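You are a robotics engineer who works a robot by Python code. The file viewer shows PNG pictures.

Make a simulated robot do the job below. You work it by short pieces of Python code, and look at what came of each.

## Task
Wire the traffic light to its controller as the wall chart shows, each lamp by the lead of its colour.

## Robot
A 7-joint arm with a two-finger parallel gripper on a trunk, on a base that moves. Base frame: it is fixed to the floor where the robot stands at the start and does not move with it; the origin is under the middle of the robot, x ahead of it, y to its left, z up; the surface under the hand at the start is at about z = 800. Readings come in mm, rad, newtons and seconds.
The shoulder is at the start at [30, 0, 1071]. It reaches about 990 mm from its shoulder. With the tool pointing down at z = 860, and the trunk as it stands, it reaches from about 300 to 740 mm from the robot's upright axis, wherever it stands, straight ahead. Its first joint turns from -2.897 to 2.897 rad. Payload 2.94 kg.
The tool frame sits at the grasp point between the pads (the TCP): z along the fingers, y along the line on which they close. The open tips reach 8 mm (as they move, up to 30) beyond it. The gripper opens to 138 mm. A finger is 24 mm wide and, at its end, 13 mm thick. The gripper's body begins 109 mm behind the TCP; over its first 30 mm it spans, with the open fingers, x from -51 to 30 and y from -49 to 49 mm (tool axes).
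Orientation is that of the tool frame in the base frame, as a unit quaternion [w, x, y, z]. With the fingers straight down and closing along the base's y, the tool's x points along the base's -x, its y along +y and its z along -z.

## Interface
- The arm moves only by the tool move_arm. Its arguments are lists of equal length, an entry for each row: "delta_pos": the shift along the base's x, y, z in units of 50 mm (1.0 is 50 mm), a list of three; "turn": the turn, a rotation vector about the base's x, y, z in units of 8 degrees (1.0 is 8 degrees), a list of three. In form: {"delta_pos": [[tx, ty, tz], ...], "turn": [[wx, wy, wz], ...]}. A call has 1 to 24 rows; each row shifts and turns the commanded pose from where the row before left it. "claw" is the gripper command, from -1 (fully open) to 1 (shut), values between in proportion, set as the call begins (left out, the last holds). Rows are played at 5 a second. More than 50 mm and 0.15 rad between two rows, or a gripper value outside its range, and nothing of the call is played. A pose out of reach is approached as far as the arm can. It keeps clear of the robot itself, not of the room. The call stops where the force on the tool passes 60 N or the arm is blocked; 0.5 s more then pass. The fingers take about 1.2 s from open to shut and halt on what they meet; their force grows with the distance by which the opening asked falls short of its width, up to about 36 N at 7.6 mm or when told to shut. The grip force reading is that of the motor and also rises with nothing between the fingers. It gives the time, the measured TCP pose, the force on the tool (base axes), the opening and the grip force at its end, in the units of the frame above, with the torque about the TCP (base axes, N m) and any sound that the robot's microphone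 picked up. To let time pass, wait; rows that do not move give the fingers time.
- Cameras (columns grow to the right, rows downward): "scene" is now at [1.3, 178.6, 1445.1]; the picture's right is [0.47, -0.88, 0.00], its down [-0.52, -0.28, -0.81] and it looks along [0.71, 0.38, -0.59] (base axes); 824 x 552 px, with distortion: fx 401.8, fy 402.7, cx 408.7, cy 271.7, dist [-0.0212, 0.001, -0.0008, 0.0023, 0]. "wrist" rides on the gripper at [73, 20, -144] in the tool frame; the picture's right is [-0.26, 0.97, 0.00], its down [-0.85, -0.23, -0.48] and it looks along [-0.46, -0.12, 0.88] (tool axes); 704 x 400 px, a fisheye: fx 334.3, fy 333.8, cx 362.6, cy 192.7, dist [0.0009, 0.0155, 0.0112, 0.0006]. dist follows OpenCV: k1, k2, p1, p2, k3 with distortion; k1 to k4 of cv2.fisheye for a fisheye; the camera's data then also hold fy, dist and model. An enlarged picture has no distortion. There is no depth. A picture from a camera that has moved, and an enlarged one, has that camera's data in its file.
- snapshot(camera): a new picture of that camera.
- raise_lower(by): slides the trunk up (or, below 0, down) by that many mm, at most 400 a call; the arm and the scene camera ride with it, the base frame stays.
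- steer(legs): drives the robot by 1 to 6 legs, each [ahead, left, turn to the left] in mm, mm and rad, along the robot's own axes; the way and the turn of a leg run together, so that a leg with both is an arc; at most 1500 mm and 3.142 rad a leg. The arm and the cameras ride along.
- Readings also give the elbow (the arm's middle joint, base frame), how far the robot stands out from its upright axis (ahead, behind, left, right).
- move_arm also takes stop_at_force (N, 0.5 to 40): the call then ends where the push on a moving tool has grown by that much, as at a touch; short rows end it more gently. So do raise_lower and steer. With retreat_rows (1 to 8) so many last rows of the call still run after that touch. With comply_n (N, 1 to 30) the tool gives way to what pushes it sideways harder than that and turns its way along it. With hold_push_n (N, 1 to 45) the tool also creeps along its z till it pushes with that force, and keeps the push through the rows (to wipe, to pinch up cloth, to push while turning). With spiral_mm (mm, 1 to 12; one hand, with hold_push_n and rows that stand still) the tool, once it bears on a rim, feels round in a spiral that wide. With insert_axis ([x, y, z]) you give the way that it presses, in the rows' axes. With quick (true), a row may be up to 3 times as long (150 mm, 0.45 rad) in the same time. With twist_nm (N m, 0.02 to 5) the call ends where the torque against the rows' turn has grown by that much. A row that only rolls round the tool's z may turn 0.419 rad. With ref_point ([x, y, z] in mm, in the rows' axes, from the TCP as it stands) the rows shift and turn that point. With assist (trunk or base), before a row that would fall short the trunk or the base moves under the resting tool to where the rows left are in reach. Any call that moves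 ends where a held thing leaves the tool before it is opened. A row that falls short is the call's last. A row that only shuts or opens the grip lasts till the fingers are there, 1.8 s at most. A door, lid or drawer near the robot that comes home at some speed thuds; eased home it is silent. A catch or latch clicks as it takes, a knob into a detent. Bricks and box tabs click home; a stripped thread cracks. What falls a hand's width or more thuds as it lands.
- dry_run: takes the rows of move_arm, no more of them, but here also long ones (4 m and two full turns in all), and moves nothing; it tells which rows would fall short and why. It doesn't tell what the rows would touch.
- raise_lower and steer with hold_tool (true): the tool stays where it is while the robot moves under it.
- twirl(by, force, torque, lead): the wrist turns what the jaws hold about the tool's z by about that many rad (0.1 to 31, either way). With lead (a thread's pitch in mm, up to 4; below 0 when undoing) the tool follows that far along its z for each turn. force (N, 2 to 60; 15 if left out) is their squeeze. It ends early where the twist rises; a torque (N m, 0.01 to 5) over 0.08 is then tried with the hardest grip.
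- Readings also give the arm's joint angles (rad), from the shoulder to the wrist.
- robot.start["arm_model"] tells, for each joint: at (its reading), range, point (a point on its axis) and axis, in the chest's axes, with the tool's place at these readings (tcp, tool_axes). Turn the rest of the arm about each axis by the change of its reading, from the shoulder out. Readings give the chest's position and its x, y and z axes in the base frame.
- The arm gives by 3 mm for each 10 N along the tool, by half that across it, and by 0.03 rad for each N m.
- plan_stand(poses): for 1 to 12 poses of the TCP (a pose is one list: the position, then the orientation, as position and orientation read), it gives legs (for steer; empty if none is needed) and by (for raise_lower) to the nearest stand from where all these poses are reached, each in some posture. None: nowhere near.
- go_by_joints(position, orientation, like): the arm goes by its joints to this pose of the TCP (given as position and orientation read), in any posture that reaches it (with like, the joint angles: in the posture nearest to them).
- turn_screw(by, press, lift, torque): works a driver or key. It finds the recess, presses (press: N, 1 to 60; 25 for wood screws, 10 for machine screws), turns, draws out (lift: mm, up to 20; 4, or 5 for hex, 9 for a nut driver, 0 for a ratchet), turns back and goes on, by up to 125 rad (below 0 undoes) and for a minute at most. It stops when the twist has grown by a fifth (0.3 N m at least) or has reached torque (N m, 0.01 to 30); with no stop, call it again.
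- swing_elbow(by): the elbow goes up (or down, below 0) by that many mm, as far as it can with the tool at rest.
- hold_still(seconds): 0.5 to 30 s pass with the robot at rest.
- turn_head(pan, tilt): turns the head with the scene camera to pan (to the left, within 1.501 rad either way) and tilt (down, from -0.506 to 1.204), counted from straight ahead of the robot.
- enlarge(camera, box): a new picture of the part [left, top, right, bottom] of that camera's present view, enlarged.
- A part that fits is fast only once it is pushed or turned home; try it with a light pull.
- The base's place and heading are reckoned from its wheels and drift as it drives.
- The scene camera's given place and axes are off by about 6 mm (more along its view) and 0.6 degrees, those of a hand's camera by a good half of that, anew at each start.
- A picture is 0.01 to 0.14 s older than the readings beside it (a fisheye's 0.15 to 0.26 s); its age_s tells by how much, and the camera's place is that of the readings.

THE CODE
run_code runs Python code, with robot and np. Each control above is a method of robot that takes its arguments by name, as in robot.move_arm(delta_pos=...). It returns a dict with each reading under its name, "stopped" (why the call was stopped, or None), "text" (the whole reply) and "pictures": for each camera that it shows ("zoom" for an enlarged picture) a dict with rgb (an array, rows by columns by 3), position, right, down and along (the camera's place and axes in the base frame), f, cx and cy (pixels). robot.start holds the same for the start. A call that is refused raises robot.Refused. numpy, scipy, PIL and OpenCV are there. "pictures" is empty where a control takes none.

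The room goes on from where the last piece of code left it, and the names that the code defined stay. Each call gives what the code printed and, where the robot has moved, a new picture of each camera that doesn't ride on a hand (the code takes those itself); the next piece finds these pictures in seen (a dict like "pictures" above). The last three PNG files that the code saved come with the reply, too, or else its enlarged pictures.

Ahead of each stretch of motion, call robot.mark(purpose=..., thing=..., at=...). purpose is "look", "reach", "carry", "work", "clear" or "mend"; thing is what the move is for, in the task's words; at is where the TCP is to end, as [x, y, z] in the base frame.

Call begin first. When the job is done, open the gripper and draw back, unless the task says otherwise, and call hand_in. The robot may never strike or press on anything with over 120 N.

Request:
begin()

```text
The code runs in /workdir/runs/start0.
clock: 0.0
position: [508.8, 45.4, 1214.3]
orientation: [0.001, 0.0, 1.0, 0.001]
force: [-0.4, -0.4, 0.0]
torque: [0.02, 0.0, 0.0]
opening: 137.9
grip_force: 0.0
joint angles: [-0.098, 0.298, -0.005, 1.134, 0.003, 1.707, 0.091]
elbow: [169.8, 14.4, 1405.5]
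trunk travel left (down, up): [-291.0, 162.0]
robot x, y, heading: [-1.3, -3.3, -0.002]
stands out: [560.0, 283.0, 288.0, 283.0]
chest position: [-0.2, 0.4, 1071.1]
chest axes: [[1.0, 0.0, 0.0], [0.0, 1.0, 0.0], [0.0, 0.0, 1.0]]
head pan, tilt: [0.492, 0.628]
at 0 s; pictures: scene
```

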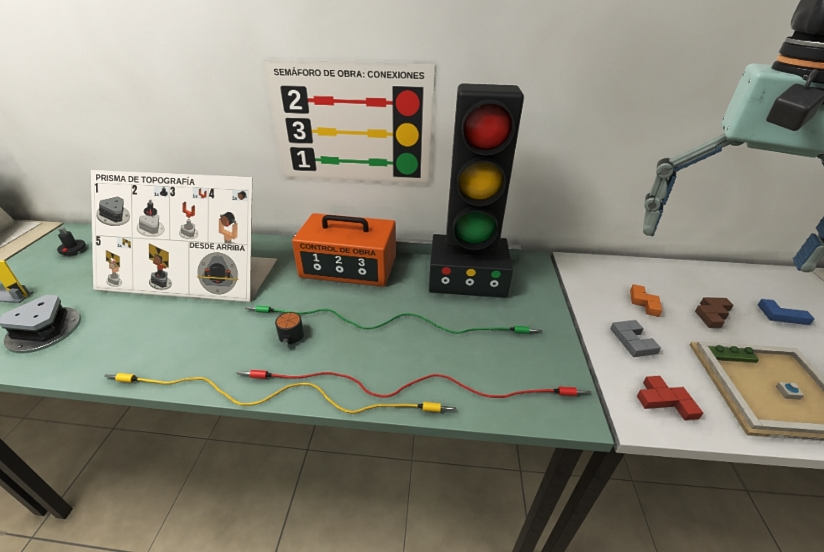

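```python
from PIL import Image
import os
print({k:v for k,v in robot.start.items() if k not in('pictures','text')})
p=robot.start['pictures']['scene']
print({k:v for k,v in p.items() if k!='rgb'})
print([m for m in dir(robot) if not m.startswith('_')])
Z={}
Z['chart']=robot.enlarge(camera='scene',box=[255,50,455,190])['pictures']['zoom']
Z['ctl']=robot.enlarge(camera='scene',box=[280,205,410,295])['pictures']['zoom']
Z['light']=robot.enlarge(camera='scene',box=[410,220,540,310])['pictures']['zoom']
print({k:v for k,v in Z['ctl'].items() if k!='rgb'},Z['ctl']['rgb'].shape)
```

```text
{'stopped': None, 'clock': 0.0, 'position': [508.8, 45.4, 1214.3], 'orientation': [0.001, 0.0, 1.0, 0.001], 'force': [-0.4, -0.4, 0.0], 'torque': [0.02, 0.0, 0.0], 'opening': 137.9, 'grip_force': 0.0, 'joint angles': [-0.098, 0.298, -0.005, 1.134, 0.003, 1.707, 0.091], 'elbow': [169.8, 14.4, 1405.5], 'trunk travel left (down, up)': [-291.0, 162.0], 'robot x, y, heading': [-1.3, -3.3, -0.002], 'stands out': [560.0, 283.0, 288.0, 283.0], 'chest position': [-0.2, 0.4, 1071.1], 'chest axes': [[1.0, 0.0, 0.0], [0.0, 1.0, 0.0], [0.0, 0.0, 1.0]], 'head pan, tilt': [0.492, 0.628], 'arm_model': {'at': [-0.09704, 0.29915, -0.00541, 1.13446, 0.00314, 1.70746, 0.09146], 'range': [[-2.86234, 2.86234], [-1.46608, 2.05949], [-2.56563, 2.56563], [0.03491, 2.56563], [-2.86234, 2.86234], [-2.00713, 2.00713], [-3.00197, 3.00197]], 'point': [[30.0, 0.0, -140.0], [30.0, 0.0, 0.0], [61.7, 3.1, 103.2], [168.1, 13.3, 333.9], [274.0, 23.1, 383.1], [508.7, 44.8, 415.7], [508.7, 44.9, 345.7]], 'axis': [[0.0, 0.0, -1.0], [-0.0969, 0.9953, 0.0], [0.2933, 0.0286, 0.9556], [-0.0918, 0.9958, -0.0016], [0.9864, 0.0911, 0.1367], [-0.0922, 0.9957, 0.0015], [0.0004, 0.0016, -1.0]], 'slides': [False, False, False, False, False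, False, False], 'tcp': [508.8, 45.2, 143.7], 'tool_axes': [[-1.0, -0.0008, -0.0004], [-0.0008, 1.0, 0.0016], [0.0004, 0.0016, -1.0]]}}
{'position': array([1.3000e+00, 1.7860e+02, 1.4451e+03]), 'right': array([ 0.4726, -0.8813,  0.    ]), 'down': array([-0.5177, -0.2776, -0.8093]), 'along': array([ 0.7132,  0.3824, -0.5875]), 'f': 401.8, 'cx': 408.7, 'cy': 271.7, 'fy': 402.7, 'dist': array([-0.0212,  0.001 , -0.0008,  0.0023,  0.    ]), 'model': 'radial', 'age_s': 0.018}
['Refused', 'start']
{'position': array([1.3000e+00, 1.7860e+02, 1.4451e+03]), 'right': array([ 0.4726, -0.8813,  0.    ]), 'down': array([-0.5177, -0.2776, -0.8093]), 'along': array([ 0.7132,  0.3824, -0.5875]), 'f': 2446.8, 'cx': 801.7, 'cy': 406.7, 'age_s': 0.018} (549, 824, 3)
at 0 s; pictures: 002_zoom.png, 003_zoom.png, 004_zoom.png
```

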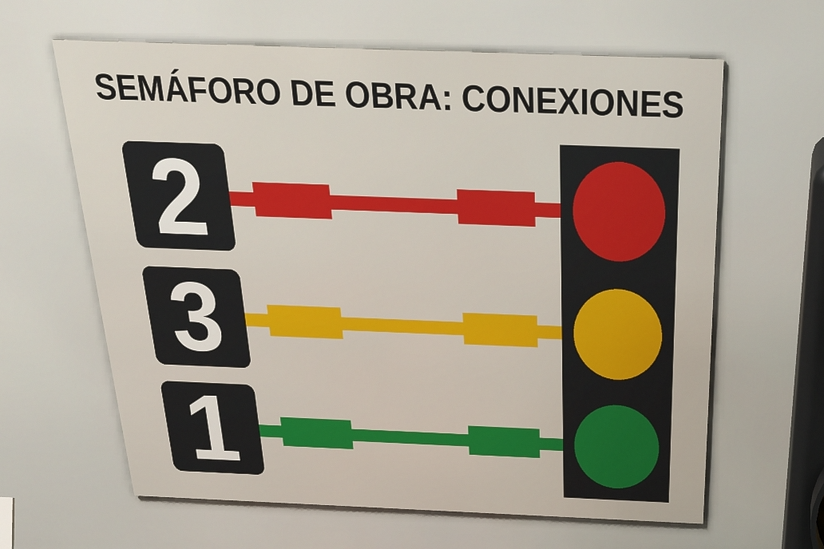

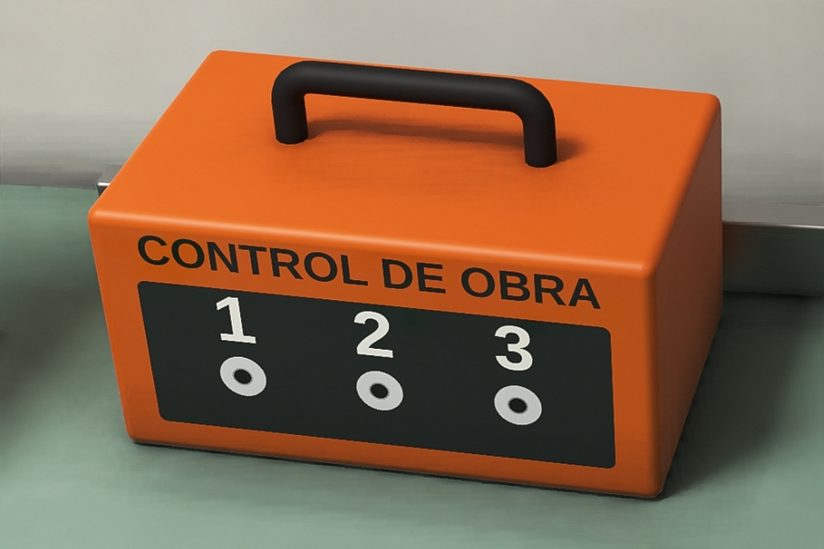

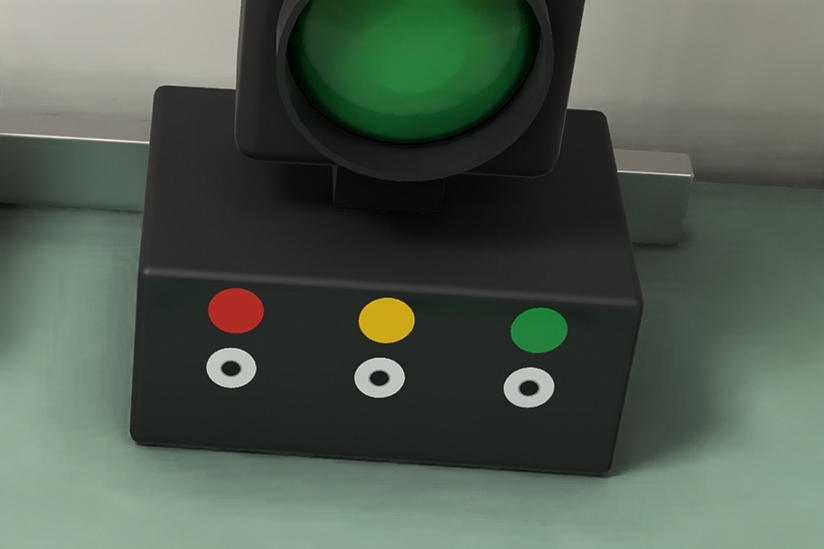

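```python
import cv2
def zoom(cam,c,w=138,h=92):
    return robot.enlarge(camera=cam,box=[int(c[0]-w/2),int(c[1]-h/2),int(c[0]+w/2),int(c[1]+h/2)])['pictures']['zoom']
cs={'gL':(262,309),'gR':(525,330),'rL':(255,374),'rR':(570,391),'yL':(124,377),'yR':(436,407)}
ims=[]
for k,c in cs.items():
    Z[k]=zoom('scene',c,90,60)
    ims.append(Z[k]['rgb'])
    print(k,Z[k]['rgb'].shape,Z[k]['f'],Z[k]['cx'],Z[k]['cy'])
for i in range(3):
    Image.fromarray(np.vstack(ims[2*i:2*i+2])).save(f'pl{i}.png')
```

```text
gL (549, 824, 3) 3622.1 1743.7 -63.6
gR (549, 824, 3) 3666.8 -650.4 -257.5
rL (549, 824, 3) 3601.8 1803.2 -648.6
rR (549, 824, 3) 3630.6 -1050.5 -807.4
yL (549, 824, 3) 3491.1 2933.8 -656.7
yR (549, 824, 3) 3651.2 164.5 -957.0
at 0 s; pictures: pl0.png, pl1.png, pl2.png
```

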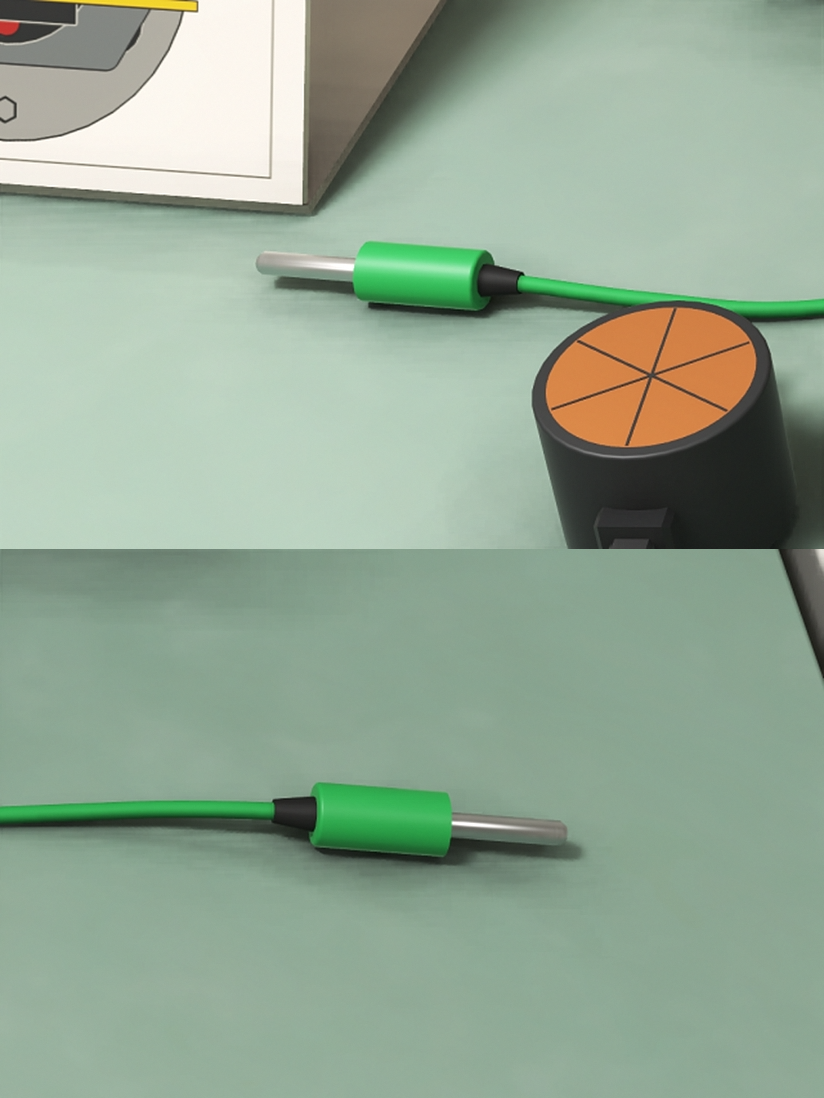

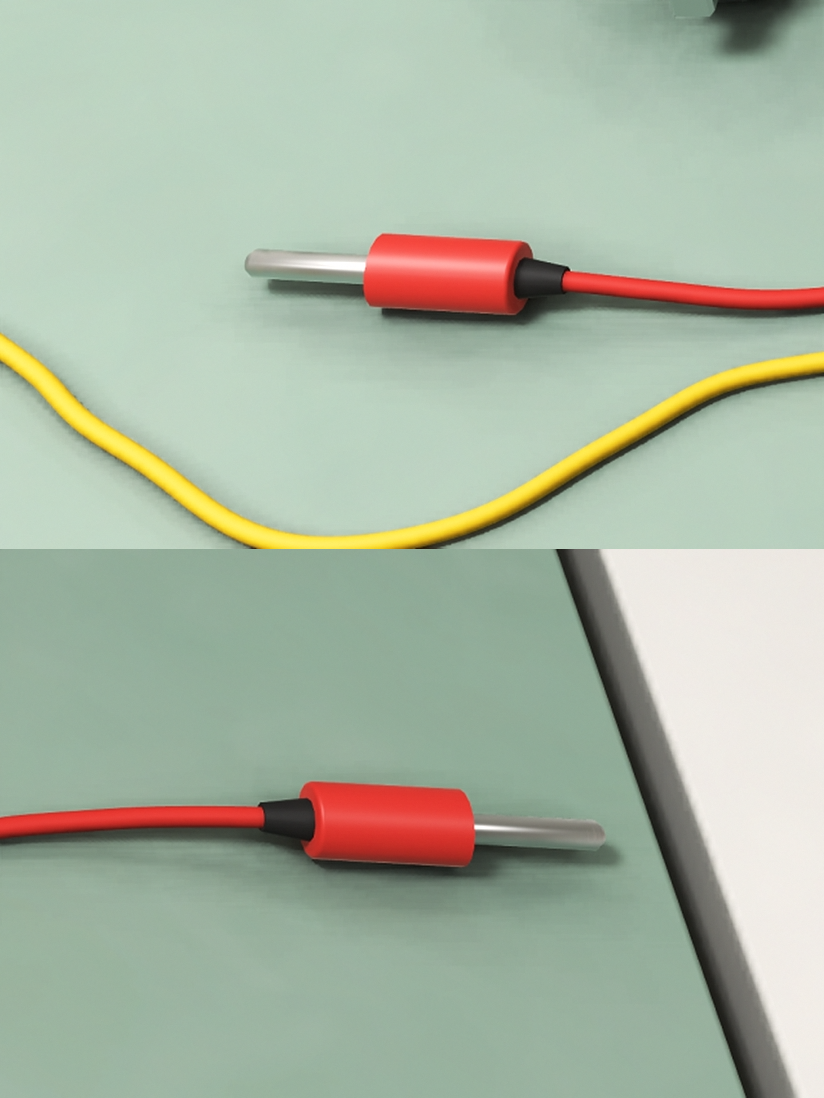

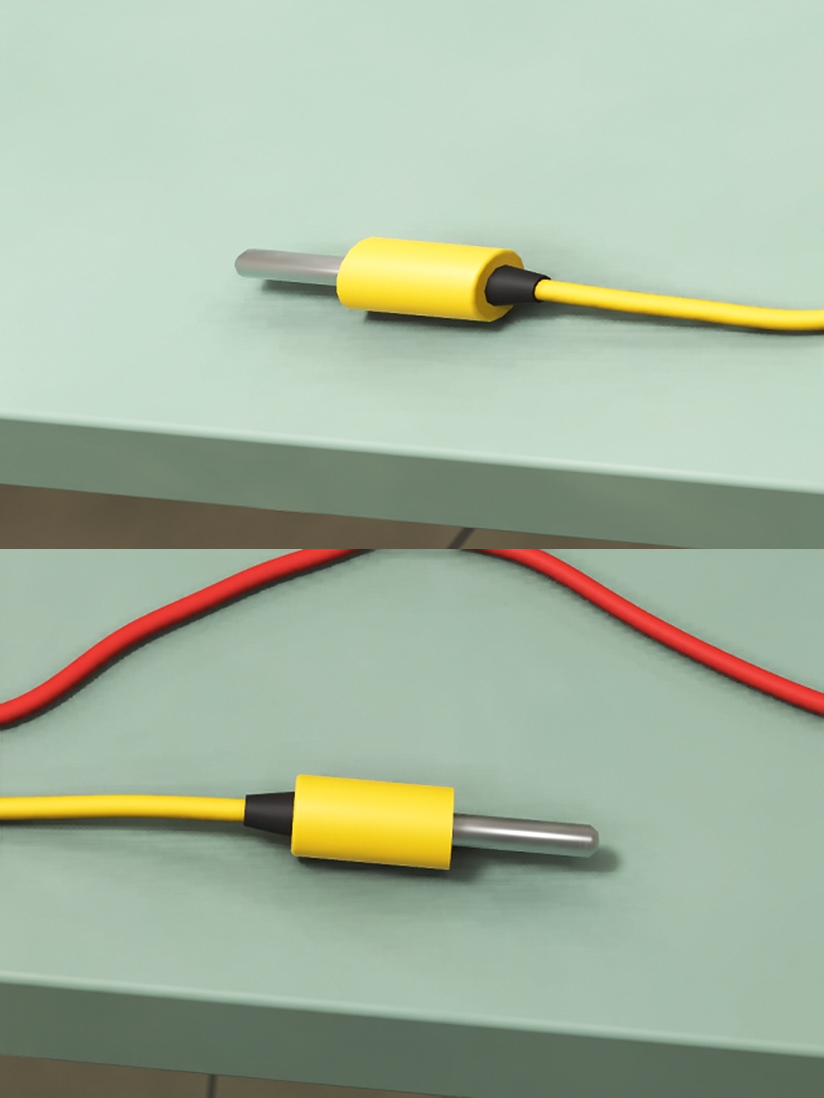

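```python
from scipy.spatial.transform import Rotation as Rot
np.set_printoptions(precision=2,suppress=True,linewidth=150)
def ray(p,u,v):
    fx=p['f'];fy=p.get('fy',fx)
    K=np.array([[fx,0,p['cx']],[0,fy,p['cy']],[0,0,1.]])
    pt=np.array([[[u,v]]],float)
    if 'dist' in p and p['dist'] is not None:
        if p.get('model')=='radial':
            x,y=cv2.undistortPoints(pt,K,np.array(p['dist'],float))[0,0]
        else:
            x,y=cv2.fisheye.undistortPoints(pt,K,np.array(p['dist'],float)[:4])[0,0]
    else:
        x,y=(u-p['cx'])/fx,(v-p['cy'])/fy
    d=x*np.array(p['right'])+y*np.array(p['down'])+np.array(p['along'])
    return np.array(p['position'],float),d/np.linalg.norm(d)
def onz(p,u,v,z):
    o,d=ray(p,u,v); return o+d*(z-o[2])/d[2]
def onplane(p,u,v,P,n):
    o,d=ray(p,u,v); return o+d*np.dot(P-o,n)/np.dot(d,n)
def proj(p,P):
    q=np.array(P,float)-p['position']
    c=np.array([q@p['right'],q@p['down'],q@p['along']])
    fx=p['f'];fy=p.get('fy',fx)
    K=np.array([[fx,0,p['cx']],[0,fy,p['cy']],[0,0,1.]])
    if 'dist' in p and p['dist'] is not None:
        if p.get('model')=='radial':
            return cv2.projectPoints(c[None],np.zeros(3),np.zeros(3),K,np.array(p['dist'],float))[0][0,0]
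        return cv2.fisheye.projectPoints(c[None,None],np.zeros(3),np.zeros(3),K,np.array(p['dist'],float)[:4])[0][0,0]
    return np.array([fx*c[0]/c[2]+p['cx'],fy*c[1]/c[2]+p['cy']])
def tri(rs):
    A=np.zeros((3,3));b=np.zeros(3)
    for o,d in rs:
        M=np.eye(3)-np.outer(d,d);A+=M;b+=M@o
    P=np.linalg.solve(A,b)
    return P,[float(np.linalg.norm(np.cross(P-o,d))) for o,d in rs]
S0=robot.start['pictures']['scene']
px={'gL':[(256,263),(358,272),(488,280)],'gR':[(567,284),(451,276),(313,265)],
'rL':[(245,263),(367,270),(525,278)],'rR':[(606,286),(472,280),(305,271)],
'yL':[(235,263),(345,272),(500,285)],'yR':[(599,292),(452,280),(295,266)]}
for k,v in px.items():
    P=[onz(Z[k],*q,808) for q in v]
    d=P[0]-P[2]
    print(k,*P,np.linalg.norm(P[0]-P[1]).round(1),np.linalg.norm(P[1]-P[2]).round(1),np.degrees(np.arctan2(d[1],d[0])).round(1))
a=onz(Z['ctl'],130,442,800);b=onz(Z['ctl'],660,499,800);print('ctl',a,b,np.degrees(np.arctan2(*(a-b)[1::-1])))
n=np.cross(a-b,[0,0,1]);n/=np.linalg.norm(n)
for q in [(243,376),(379,391),(518,405),(90,214),(652,271)]: print(onplane(Z['ctl'],*q,a,n))
a=onz(Z['light'],132,443,800);b=onz(Z['light'],610,475,800);print('light',a,b,np.degrees(np.arctan2(*(a-b)[1::-1])))
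n=np.cross(a-b,[0,0,1]);n/=np.linalg.norm(n)
for q in [(231,368),(379,378),(528,387),(142,271),(641,301)]: print(onplane(Z['light'],*q,a,n))
for nm,q in dict(e1=(0,385),e2=(612,445),back=(551,253),prism=(291,340),card=(249,301),card2=(94,290),card3=(277,259),w1=(617,446),w2=(823,461)).items(): print(nm,onz(S0,*q,800))
W0=robot.snapshot(camera='wrist')['pictures']['wrist']
print({k:v for k,v in W0.items() if k!='rgb'})
Image.fromarray(W0['rgb']).resize((1408,800)).save('w0.png')
Image.fromarray(S0['rgb']).resize((1648,1104),Image.LANCZOS).save('s0.png')
```

```text
gL [456.99 872.49 808.  ] [467.17 845.85 808.  ] [481.09 813.13 808.  ] 28.5 35.6 112.1
gR [716.47 222.58 808.  ] [705.78 248.42 808.  ] [693.49 279.49 808.  ] 28.0 33.4 -68.0
rL [305.02 736.16 808.  ] [316.45 710.66 808.  ] [331.42 678.01 808.  ] 27.9 35.9 114.4
rR [593.71  99.42 808.  ] [581.93 124.62 808.  ] [567.59 156.21 808.  ] 27.8 34.7 -65.3
yL [169.56 966.76 808.  ] [179.88 942.11 808.  ] [194.28 907.5  808.  ] 26.7 37.5 112.6
yR [437.91 313.16 808.  ] [426.45 340.49 808.  ] [414.38 369.98 808.  ] 29.6 31.9 -67.5
ctl [621.44 846.48 800.  ] [696.79 620.09 800.  ] 108.40905321576636
[639.79 791.35 842.55]
[658.82 734.16 842.02]
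[677.99 676.57 842.19]
[622.27 843.99 917.55]
[697.03 619.37 915.63]
light [729.02 509.47 800.  ] [802.98 327.4  800.  ] 112.1071694832748
[743.69 473.37 842.45]
[766.14 418.09 842.19]
[788.5  363.05 842.47]
[729.53 508.24 887.7 ]
[802.76 327.96 887.88]
e1 [  53.23 1140.94  800.  ]
e2 [502.25  50.43 800.  ]
back [1062.4   276.08  800.  ]
prism [433.38 707.34 800.  ]
card [486.22 891.3  800.  ]
card2 [ 322.94 1285.38  800.  ]
card3 [660.15 960.76 800.  ]
w1 [504.28  42.58 800.  ]
w2 [ 635.26 -268.99  800.  ]
{'position': array([ 435.8,   65.4, 1358.4]), 'right': array([0.26, 0.97, 0.  ]), 'down': array([ 0.85, -0.23,  0.48]), 'along': array([ 0.46, -0.12, -0.88]), 'f': 334.3, 'cx': 362.6, 'cy': 192.7, 'fy': 333.8, 'dist': array([0.  , 0.02, 0.01, 0.  ]), 'model': 'fisheye', 'age_s': 0.218}
at 0 s; pictures: w0.png, s0.png
```

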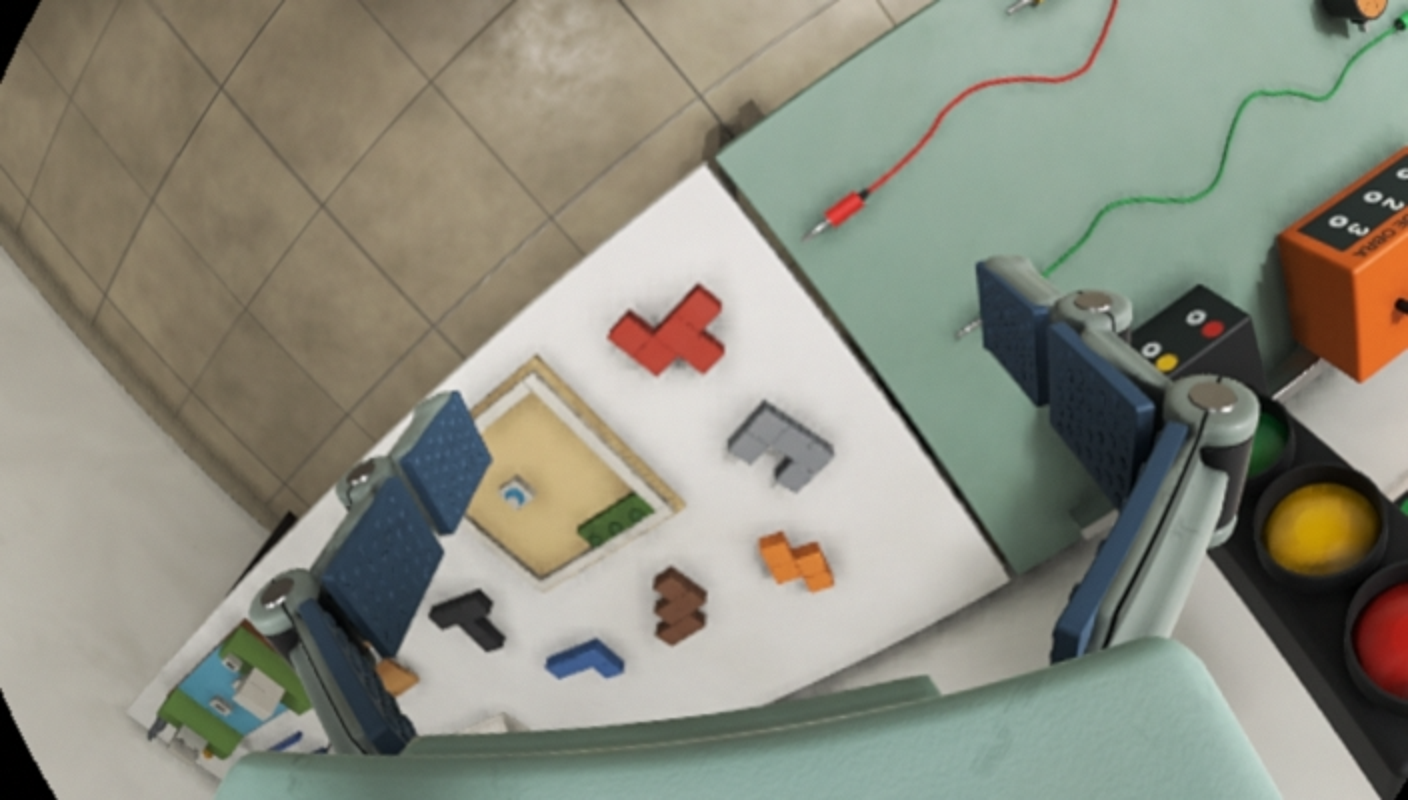

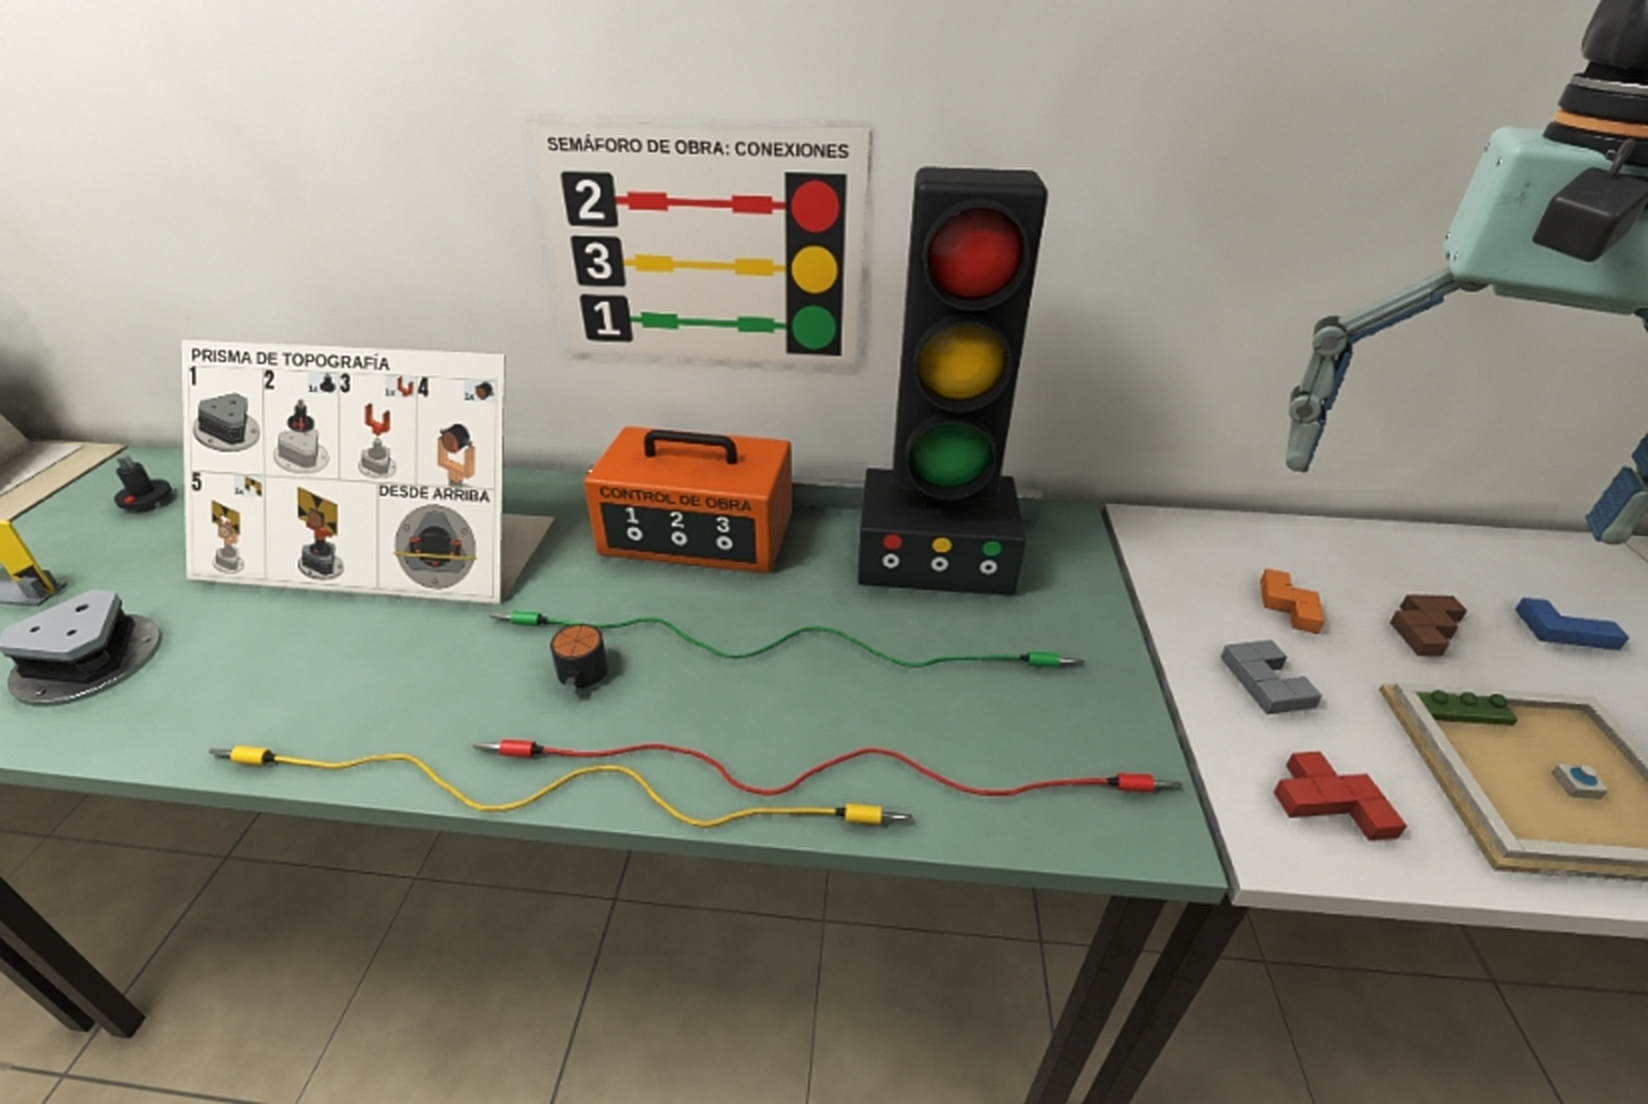

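```python
from scipy.optimize import least_squares
AM=robot.start['arm_model']
def fk(q):
    R=np.eye(3);t=np.zeros(3);pts=[]
    for i in range(7):
        a=np.array(AM['axis'][i]);a=a/np.linalg.norm(a);p=np.array(AM['point'][i])
        pts.append(R@p+t)
        Ri=Rot.from_rotvec(a*(q[i]-AM['at'][i])).as_matrix()
        t=t+R@(p-Ri@p);R=R@Ri
    return R@np.array(AM['tcp'])+t,R@np.array(AM['tool_axes']).T,pts
TH=np.radians(22.4)
U=np.array([np.cos(TH),np.sin(TH),0]);V=np.array([-np.sin(TH),np.cos(TH),0]);EZ=np.array([0,0,1.])
def uv(P): return np.array([P@U,P@V,P[2]])
def xy(u,v,z): return u*U+v*V+z*EZ
def toolR(yaw,tilt):
    # yaw: direction of the pin (deg), tilt: lean of the fingers toward the pin (deg)
    a=np.array([np.cos(np.radians(yaw)),np.sin(np.radians(yaw)),0]);t=np.radians(tilt)
    z=a*np.sin(t)-EZ*np.cos(t);y=np.cross(EZ,a);x=np.cross(y,z)
    return np.column_stack([x,y,z])
lo,hi=np.array(AM['range']).T
def ik(P,R,q0):
    def f(q):
        p,r,_=fk(q);return np.r_[p-P,300*Rot.from_matrix(r@R.T).as_rotvec(),1.0*(q-q0)]
    s=least_squares(f,q0,bounds=(lo,hi));return s.x,np.linalg.norm(s.fun[:6])
T={'gL':(754,586,809,90),'gR':(747,-22,809,-90),'rL':(564,518,809,90),'rR':(585,-90,809,-90),'yL':(525,784,809,90),'yR':(524,168,809,-90),
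'c1':(877,487,842,-4),'c3':(868,367,842,-4),'lr':(852,154,842,0),'lg':(852,35,842,0)}
for k,(u,v,z,yaw) in T.items():
    R=toolR(yaw,30);P=np.array([u-120,v-290,z-1071.])-25*R[:,2]
    q,e=ik(P,R,np.array(AM['at']));print(k,q,round(e,2))
# height of the table by the two cameras
print(tri([ray(W0,845/2,209/2),ray(Z['rR'],389,275)]))
print(tri([ray(W0,1196/2,317/2),ray(Z['light'],231,368)]))
print(tri([ray(W0,716/2,160/2),ray(S0,612,445)]))
Z['lamp']=robot.enlarge(camera='scene',box=[320,70,650,300])['pictures']['zoom']
Z['prism']=zoom('scene',(290,328),120,80)
```

```text
gL [ 0.11  1.08  0.64  1.22 -0.06  0.83 -1.33] 0.01
gR [-0.08  1.07 -0.64  1.23  0.06  0.81  1.31] 0.01
rL [ 0.59  0.86  0.98  2.07 -0.39  0.44 -1.07] 0.01
rR [-0.11  0.88 -0.81  1.81  0.28  0.42  0.92] 0.01
yL [-0.23  0.87  0.71  1.74 -0.33  0.35 -0.63] 0.01
yR [-0.95  0.83 -1.05  2.23  0.38  0.49  1.3 ] 0.02
c1 [-0.47  0.92 -0.22  1.25 -0.08  0.51  0.51] 0.01
c3 [-0.25  0.81 -0.15  1.45 -0.03  0.37  0.27] 0.01
lr [ 0.36  0.8   0.18  1.48  0.01  0.36 -0.28] 0.01
lg [ 0.57  0.91  0.24  1.28  0.08  0.49 -0.53] 0.01
(array([593.33, 135.94, 786.  ]), [3.274215954114867, 3.2742159541148284])
(array([766.97, 481.52, 821.65]), [2.037367183056249, 2.0373671830562845])
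(array([526.3 ,  38.79, 767.58]), [5.3116652730313, 5.311665273031288])
at 0 s; pictures: 012_zoom.png, 013_zoom.png
```

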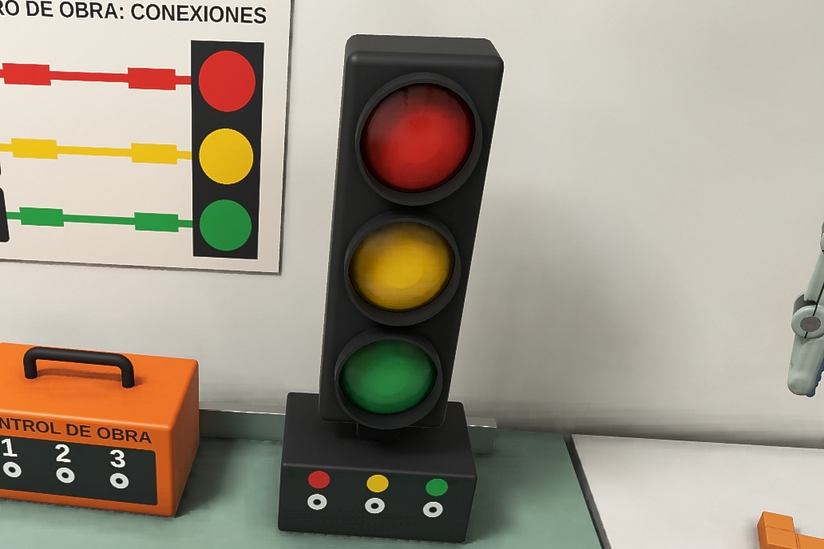

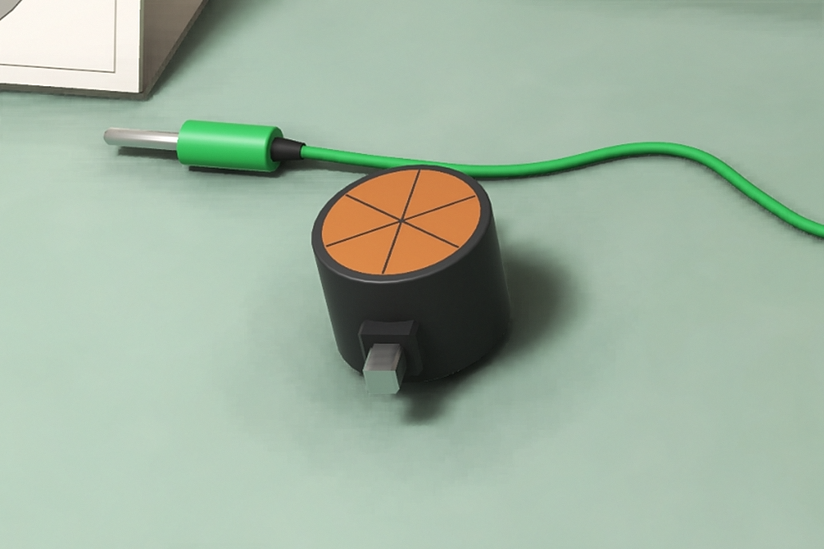

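```python
goal=xy(130,295,0)[:2]-np.array([-1.3,-3.3]);th=TH+0.002
Vm=np.array([[np.sin(th),-(1-np.cos(th))],[1-np.cos(th),np.sin(th)]])/th
al=np.linalg.solve(Vm,goal);print(goal,al)
robot.mark(purpose='reach',thing='green lead',at=list(map(float,xy(130+509,295+45,1214))))
r=robot.steer(legs=[[float(al[0]),float(al[1]),float(th)]]);print(r['text'])
r=robot.turn_head(pan=-0.2,tilt=0.75);print(r['text'])
last=r
```

```text
[  9.08 325.58] [ 72.93 319.6 ]
clock: 3.5
position: [461.6, 560.9, 1213.5]
orientation: [0.0, -0.192, 0.981, 0.001]
force: [-0.6, 0.1, -0.3]
torque: [0.02, 0.0, 0.0]
opening: 137.9
grip_force: 0.0
joint angles: [-0.098, 0.298, -0.005, 1.134, 0.003, 1.707, 0.091]
elbow: [155.8, 403.1, 1405.8]
trunk travel left (down, up): [-291.0, 162.0]
robot x, y, heading: [4.5, 327.3, 0.383]
stands out: [560.0, 283.0, 288.0, 283.0]
chest position: [6.8, 327.6, 1070.9]
chest axes: [[0.9263, 0.3767, 0.0001], [-0.3767, 0.9263, 0.0001], [-0.0001, -0.0001, 1.0]]
head pan, tilt: [0.492, 0.628]
clock: 4.9
position: [461.6, 561.3, 1213.5]
orientation: [0.0, -0.192, 0.981, 0.001]
force: [0.5, 0.8, 0.0]
torque: [-0.01, -0.02, 0.03]
opening: 137.9
grip_force: 0.0
joint angles: [-0.098, 0.298, -0.005, 1.134, 0.003, 1.707, 0.091]
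elbow: [155.8, 403.1, 1405.8]
trunk travel left (down, up): [-291.0, 162.0]
robot x, y, heading: [4.5, 327.5, 0.383]
stands out: [560.0, 283.0, 283.0, 283.0]
chest position: [6.9, 327.9, 1070.9]
chest axes: [[0.9263, 0.3768, 0.0], [-0.3768, 0.9263, 0.0], [0.0, 0.0, 1.0]]
head pan, tilt: [-0.201, 0.75]
at 5 s; pictures: scene
```

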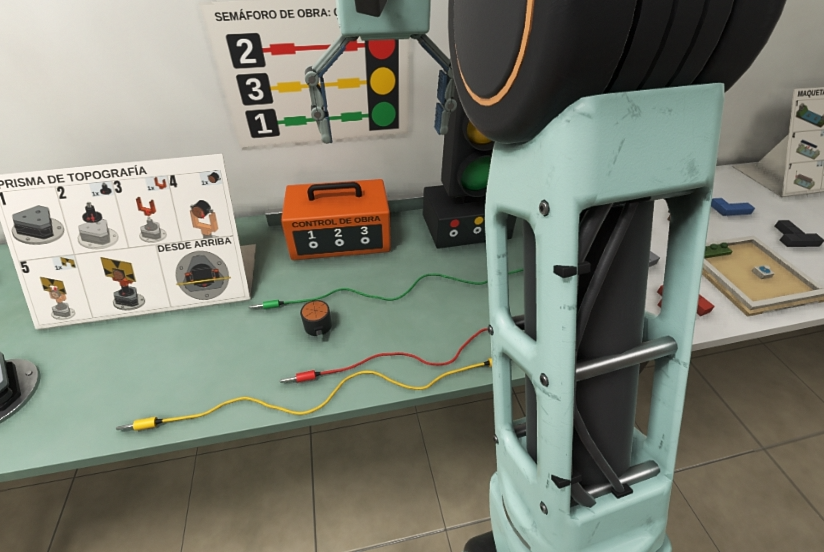

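```python
S1=seen['scene']
def Rq(r):
    w,x,y,z=r['orientation'];return Rot.from_quat([x,y,z,w]).as_matrix()
def save(p,name,s=1):
    im=Image.fromarray(p['rgb'] if isinstance(p,dict) else p)
    if s!=1: im=im.resize((int(im.width*s),int(im.height*s)),Image.BICUBIC)
    im.save(name)
rr=robot.snapshot(camera='wrist');W1=rr['pictures']['wrist'];print(rr.keys());print(rr['text'])
R1=last
save(W1,'w.png',2)
Z1={}
Z1['ctl']=zoom('scene',(338,225));Z1['gL']=zoom('scene',(290,312));Z1['light']=zoom('scene',(455,215));Z1['rL']=zoom('scene',(302,377),90,60);Z1['yL']=zoom('scene',(142,425),90,60)
save(np.vstack([Z1['ctl']['rgb'],Z1['gL']['rgb']]),'a.png')
save(np.vstack([Z1['light']['rgb'],Z1['rL']['rgb'],Z1['yL']['rgb']]),'b.png')
```

```text
dict_keys(['stopped', 'text', 'taken', 'pictures'])
taken
at 5 s; pictures: w.png, a.png, b.png
```

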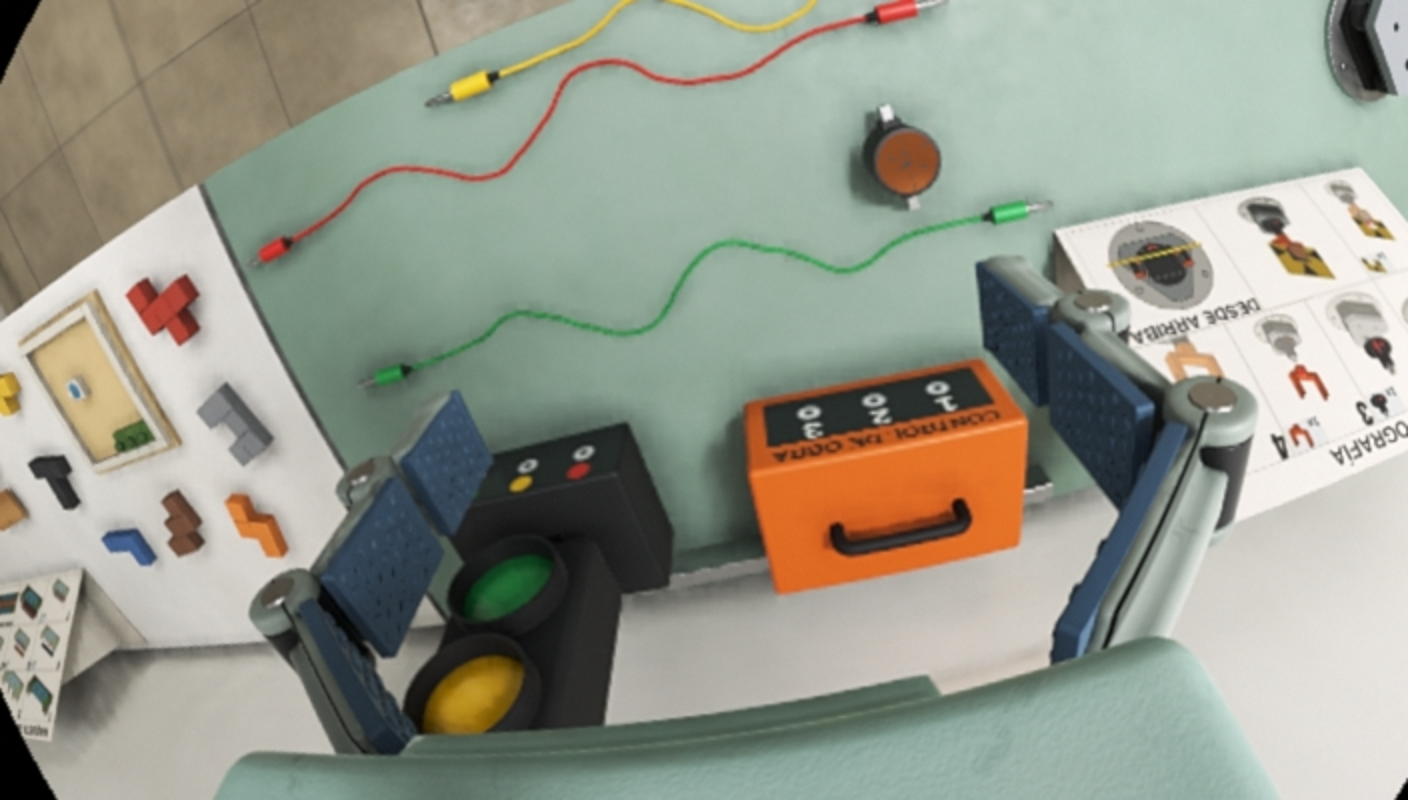

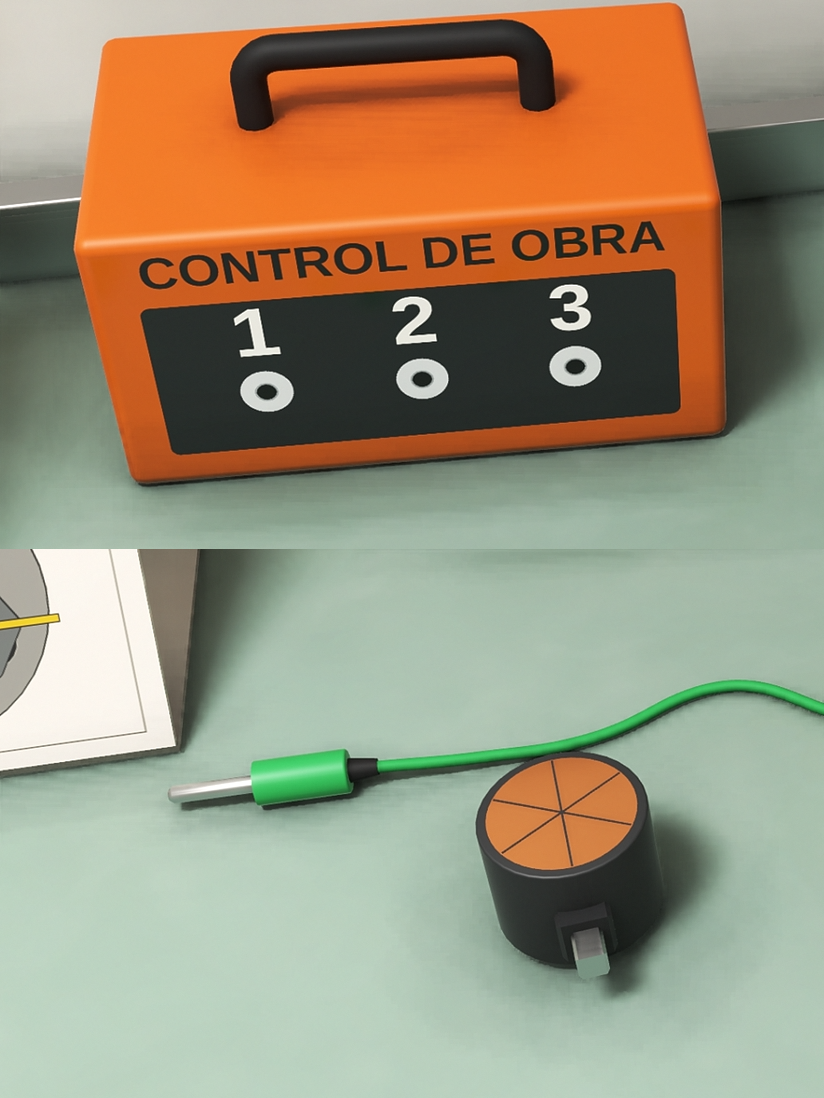

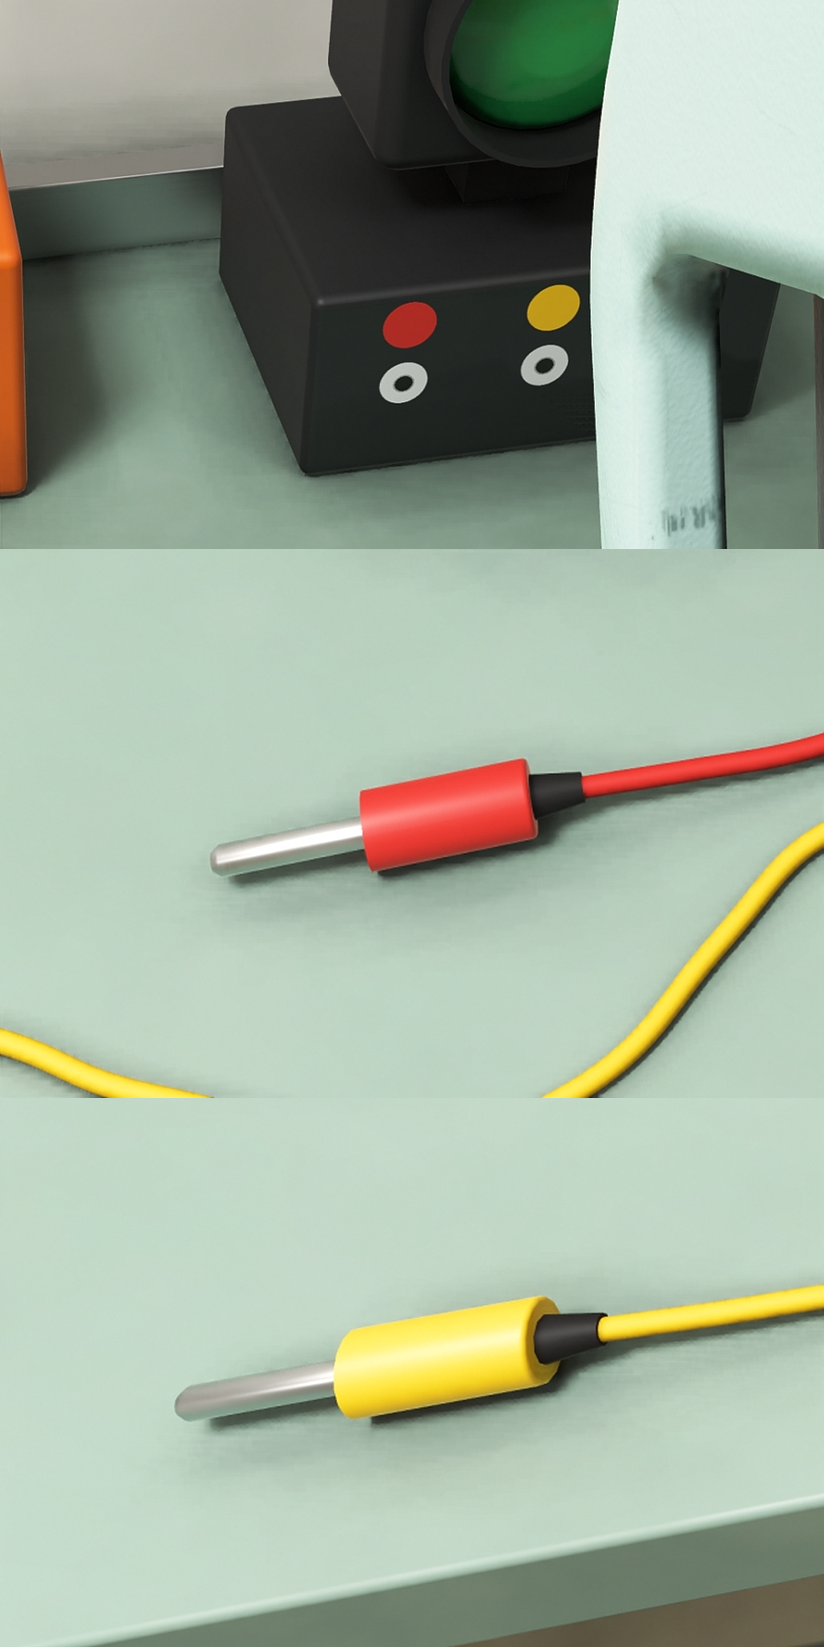

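```python
def wz(c,w=118,h=67):
    x0=int(np.clip(c[0]-w/2,0,704-w));y0=int(np.clip(c[1]-h/2,0,400-h))
    return robot.enlarge(camera='wrist',box=[x0,y0,x0+w,y0+h])['pictures']['zoom']
WZ1={k:wz(c) for k,c in dict(ctl=(438,203),light=(275,240),gL=(490,95),gR=(195,188),rR=(137,125),yR=(232,44),rL=(448,8),lamp=(260,292)).items()}
for k,p in WZ1.items(): print(k,{a:b for a,b in p.items() if a!='rgb'},p['rgb'].shape)
def grid(ps,n=2):
    ims=[p['rgb'] if isinstance(p,dict) else p for p in ps]
    H=max(i.shape[0] for i in ims);Wd=max(i.shape[1] for i in ims)
    G=np.zeros((H*((len(ims)+n-1)//n),Wd*n,3),np.uint8)
    for j,i in enumerate(ims): G[(j//n)*H:(j//n)*H+i.shape[0],(j%n)*Wd:(j%n)*Wd+i.shape[1]]=i
    print('cell',Wd,H)
    return G
save(grid(list(WZ1.values())[:4]),'a.png');save(grid(list(WZ1.values())[4:]),'b.png')
```

```text
ctl {'position': array([ 385.6,  551.4, 1359.6]), 'right': array([-0.12,  0.99,  0.  ]), 'down': array([0.87, 0.11, 0.47]), 'along': array([ 0.47,  0.06, -0.88]), 'f': 1860.4, 'cx': -91.6, 'cy': 293.3, 'age_s': 0.222} (704, 704, 3)
light {'position': array([ 385.6,  551.4, 1359.6]), 'right': array([-0.12,  0.99,  0.  ]), 'down': array([0.87, 0.11, 0.47]), 'along': array([ 0.47,  0.06, -0.88]), 'f': 1792.6, 'cx': 857.6, 'cy': 81.2, 'age_s': 0.222} (704, 704, 3)
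gL {'position': array([ 385.6,  551.4, 1359.6]), 'right': array([-0.12,  0.99,  0.  ]), 'down': array([0.87, 0.11, 0.47]), 'along': array([ 0.47,  0.06, -0.88]), 'f': 1564.8, 'cx': -328.7, 'cy': 873.0, 'age_s': 0.222} (704, 704, 3)
gR {'position': array([ 385.6,  551.4, 1359.6]), 'right': array([-0.12,  0.99,  0.  ]), 'down': array([0.87, 0.11, 0.47]), 'along': array([ 0.47,  0.06, -0.88]), 'f': 1507.9, 'cx': 1211.8, 'cy': 379.8, 'age_s': 0.222} (704, 704, 3)
rR {'position': array([ 385.6,  551.4, 1359.6]), 'right': array([-0.12,  0.99,  0.  ]), 'down': array([0.87, 0.11, 0.47]), 'along': array([ 0.47,  0.06, -0.88]), 'f': 1142.7, 'cx': 1327.2, 'cy': 654.6, 'age_s': 0.222} (704, 704, 3)
yR {'position': array([ 385.6,  551.4, 1359.6]), 'right': array([-0.12,  0.99,  0.  ]), 'down': array([0.87, 0.11, 0.47]), 'along': array([ 0.47,  0.06, -0.88]), 'f': 1445.6, 'cx': 1031.3, 'cy': 1114.6, 'age_s': 0.222} (704, 704, 3)
rL {'position': array([ 385.6,  551.4, 1359.6]), 'right': array([-0.12,  0.99,  0.  ]), 'down': array([0.87, 0.11, 0.47]), 'along': array([ 0.47,  0.06, -0.88]), 'f': 1604.6, 'cx': -133.5, 'cy': 1229.0, 'age_s': 0.222} (704, 704, 3)
lamp {'position': array([ 385.6,  551.4, 1359.6]), 'right': array([-0.12,  0.99,  0.  ]), 'down': array([0.87, 0.11, 0.47]), 'along': array([ 0.47,  0.06, -0.88]), 'f': 1665.7, 'cx': 924.9, 'cy': -193.6, 'age_s': 0.222} (704, 704, 3)
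cell 704 704
cell 704 704
at 5 s; pictures: a.png, b.png
```

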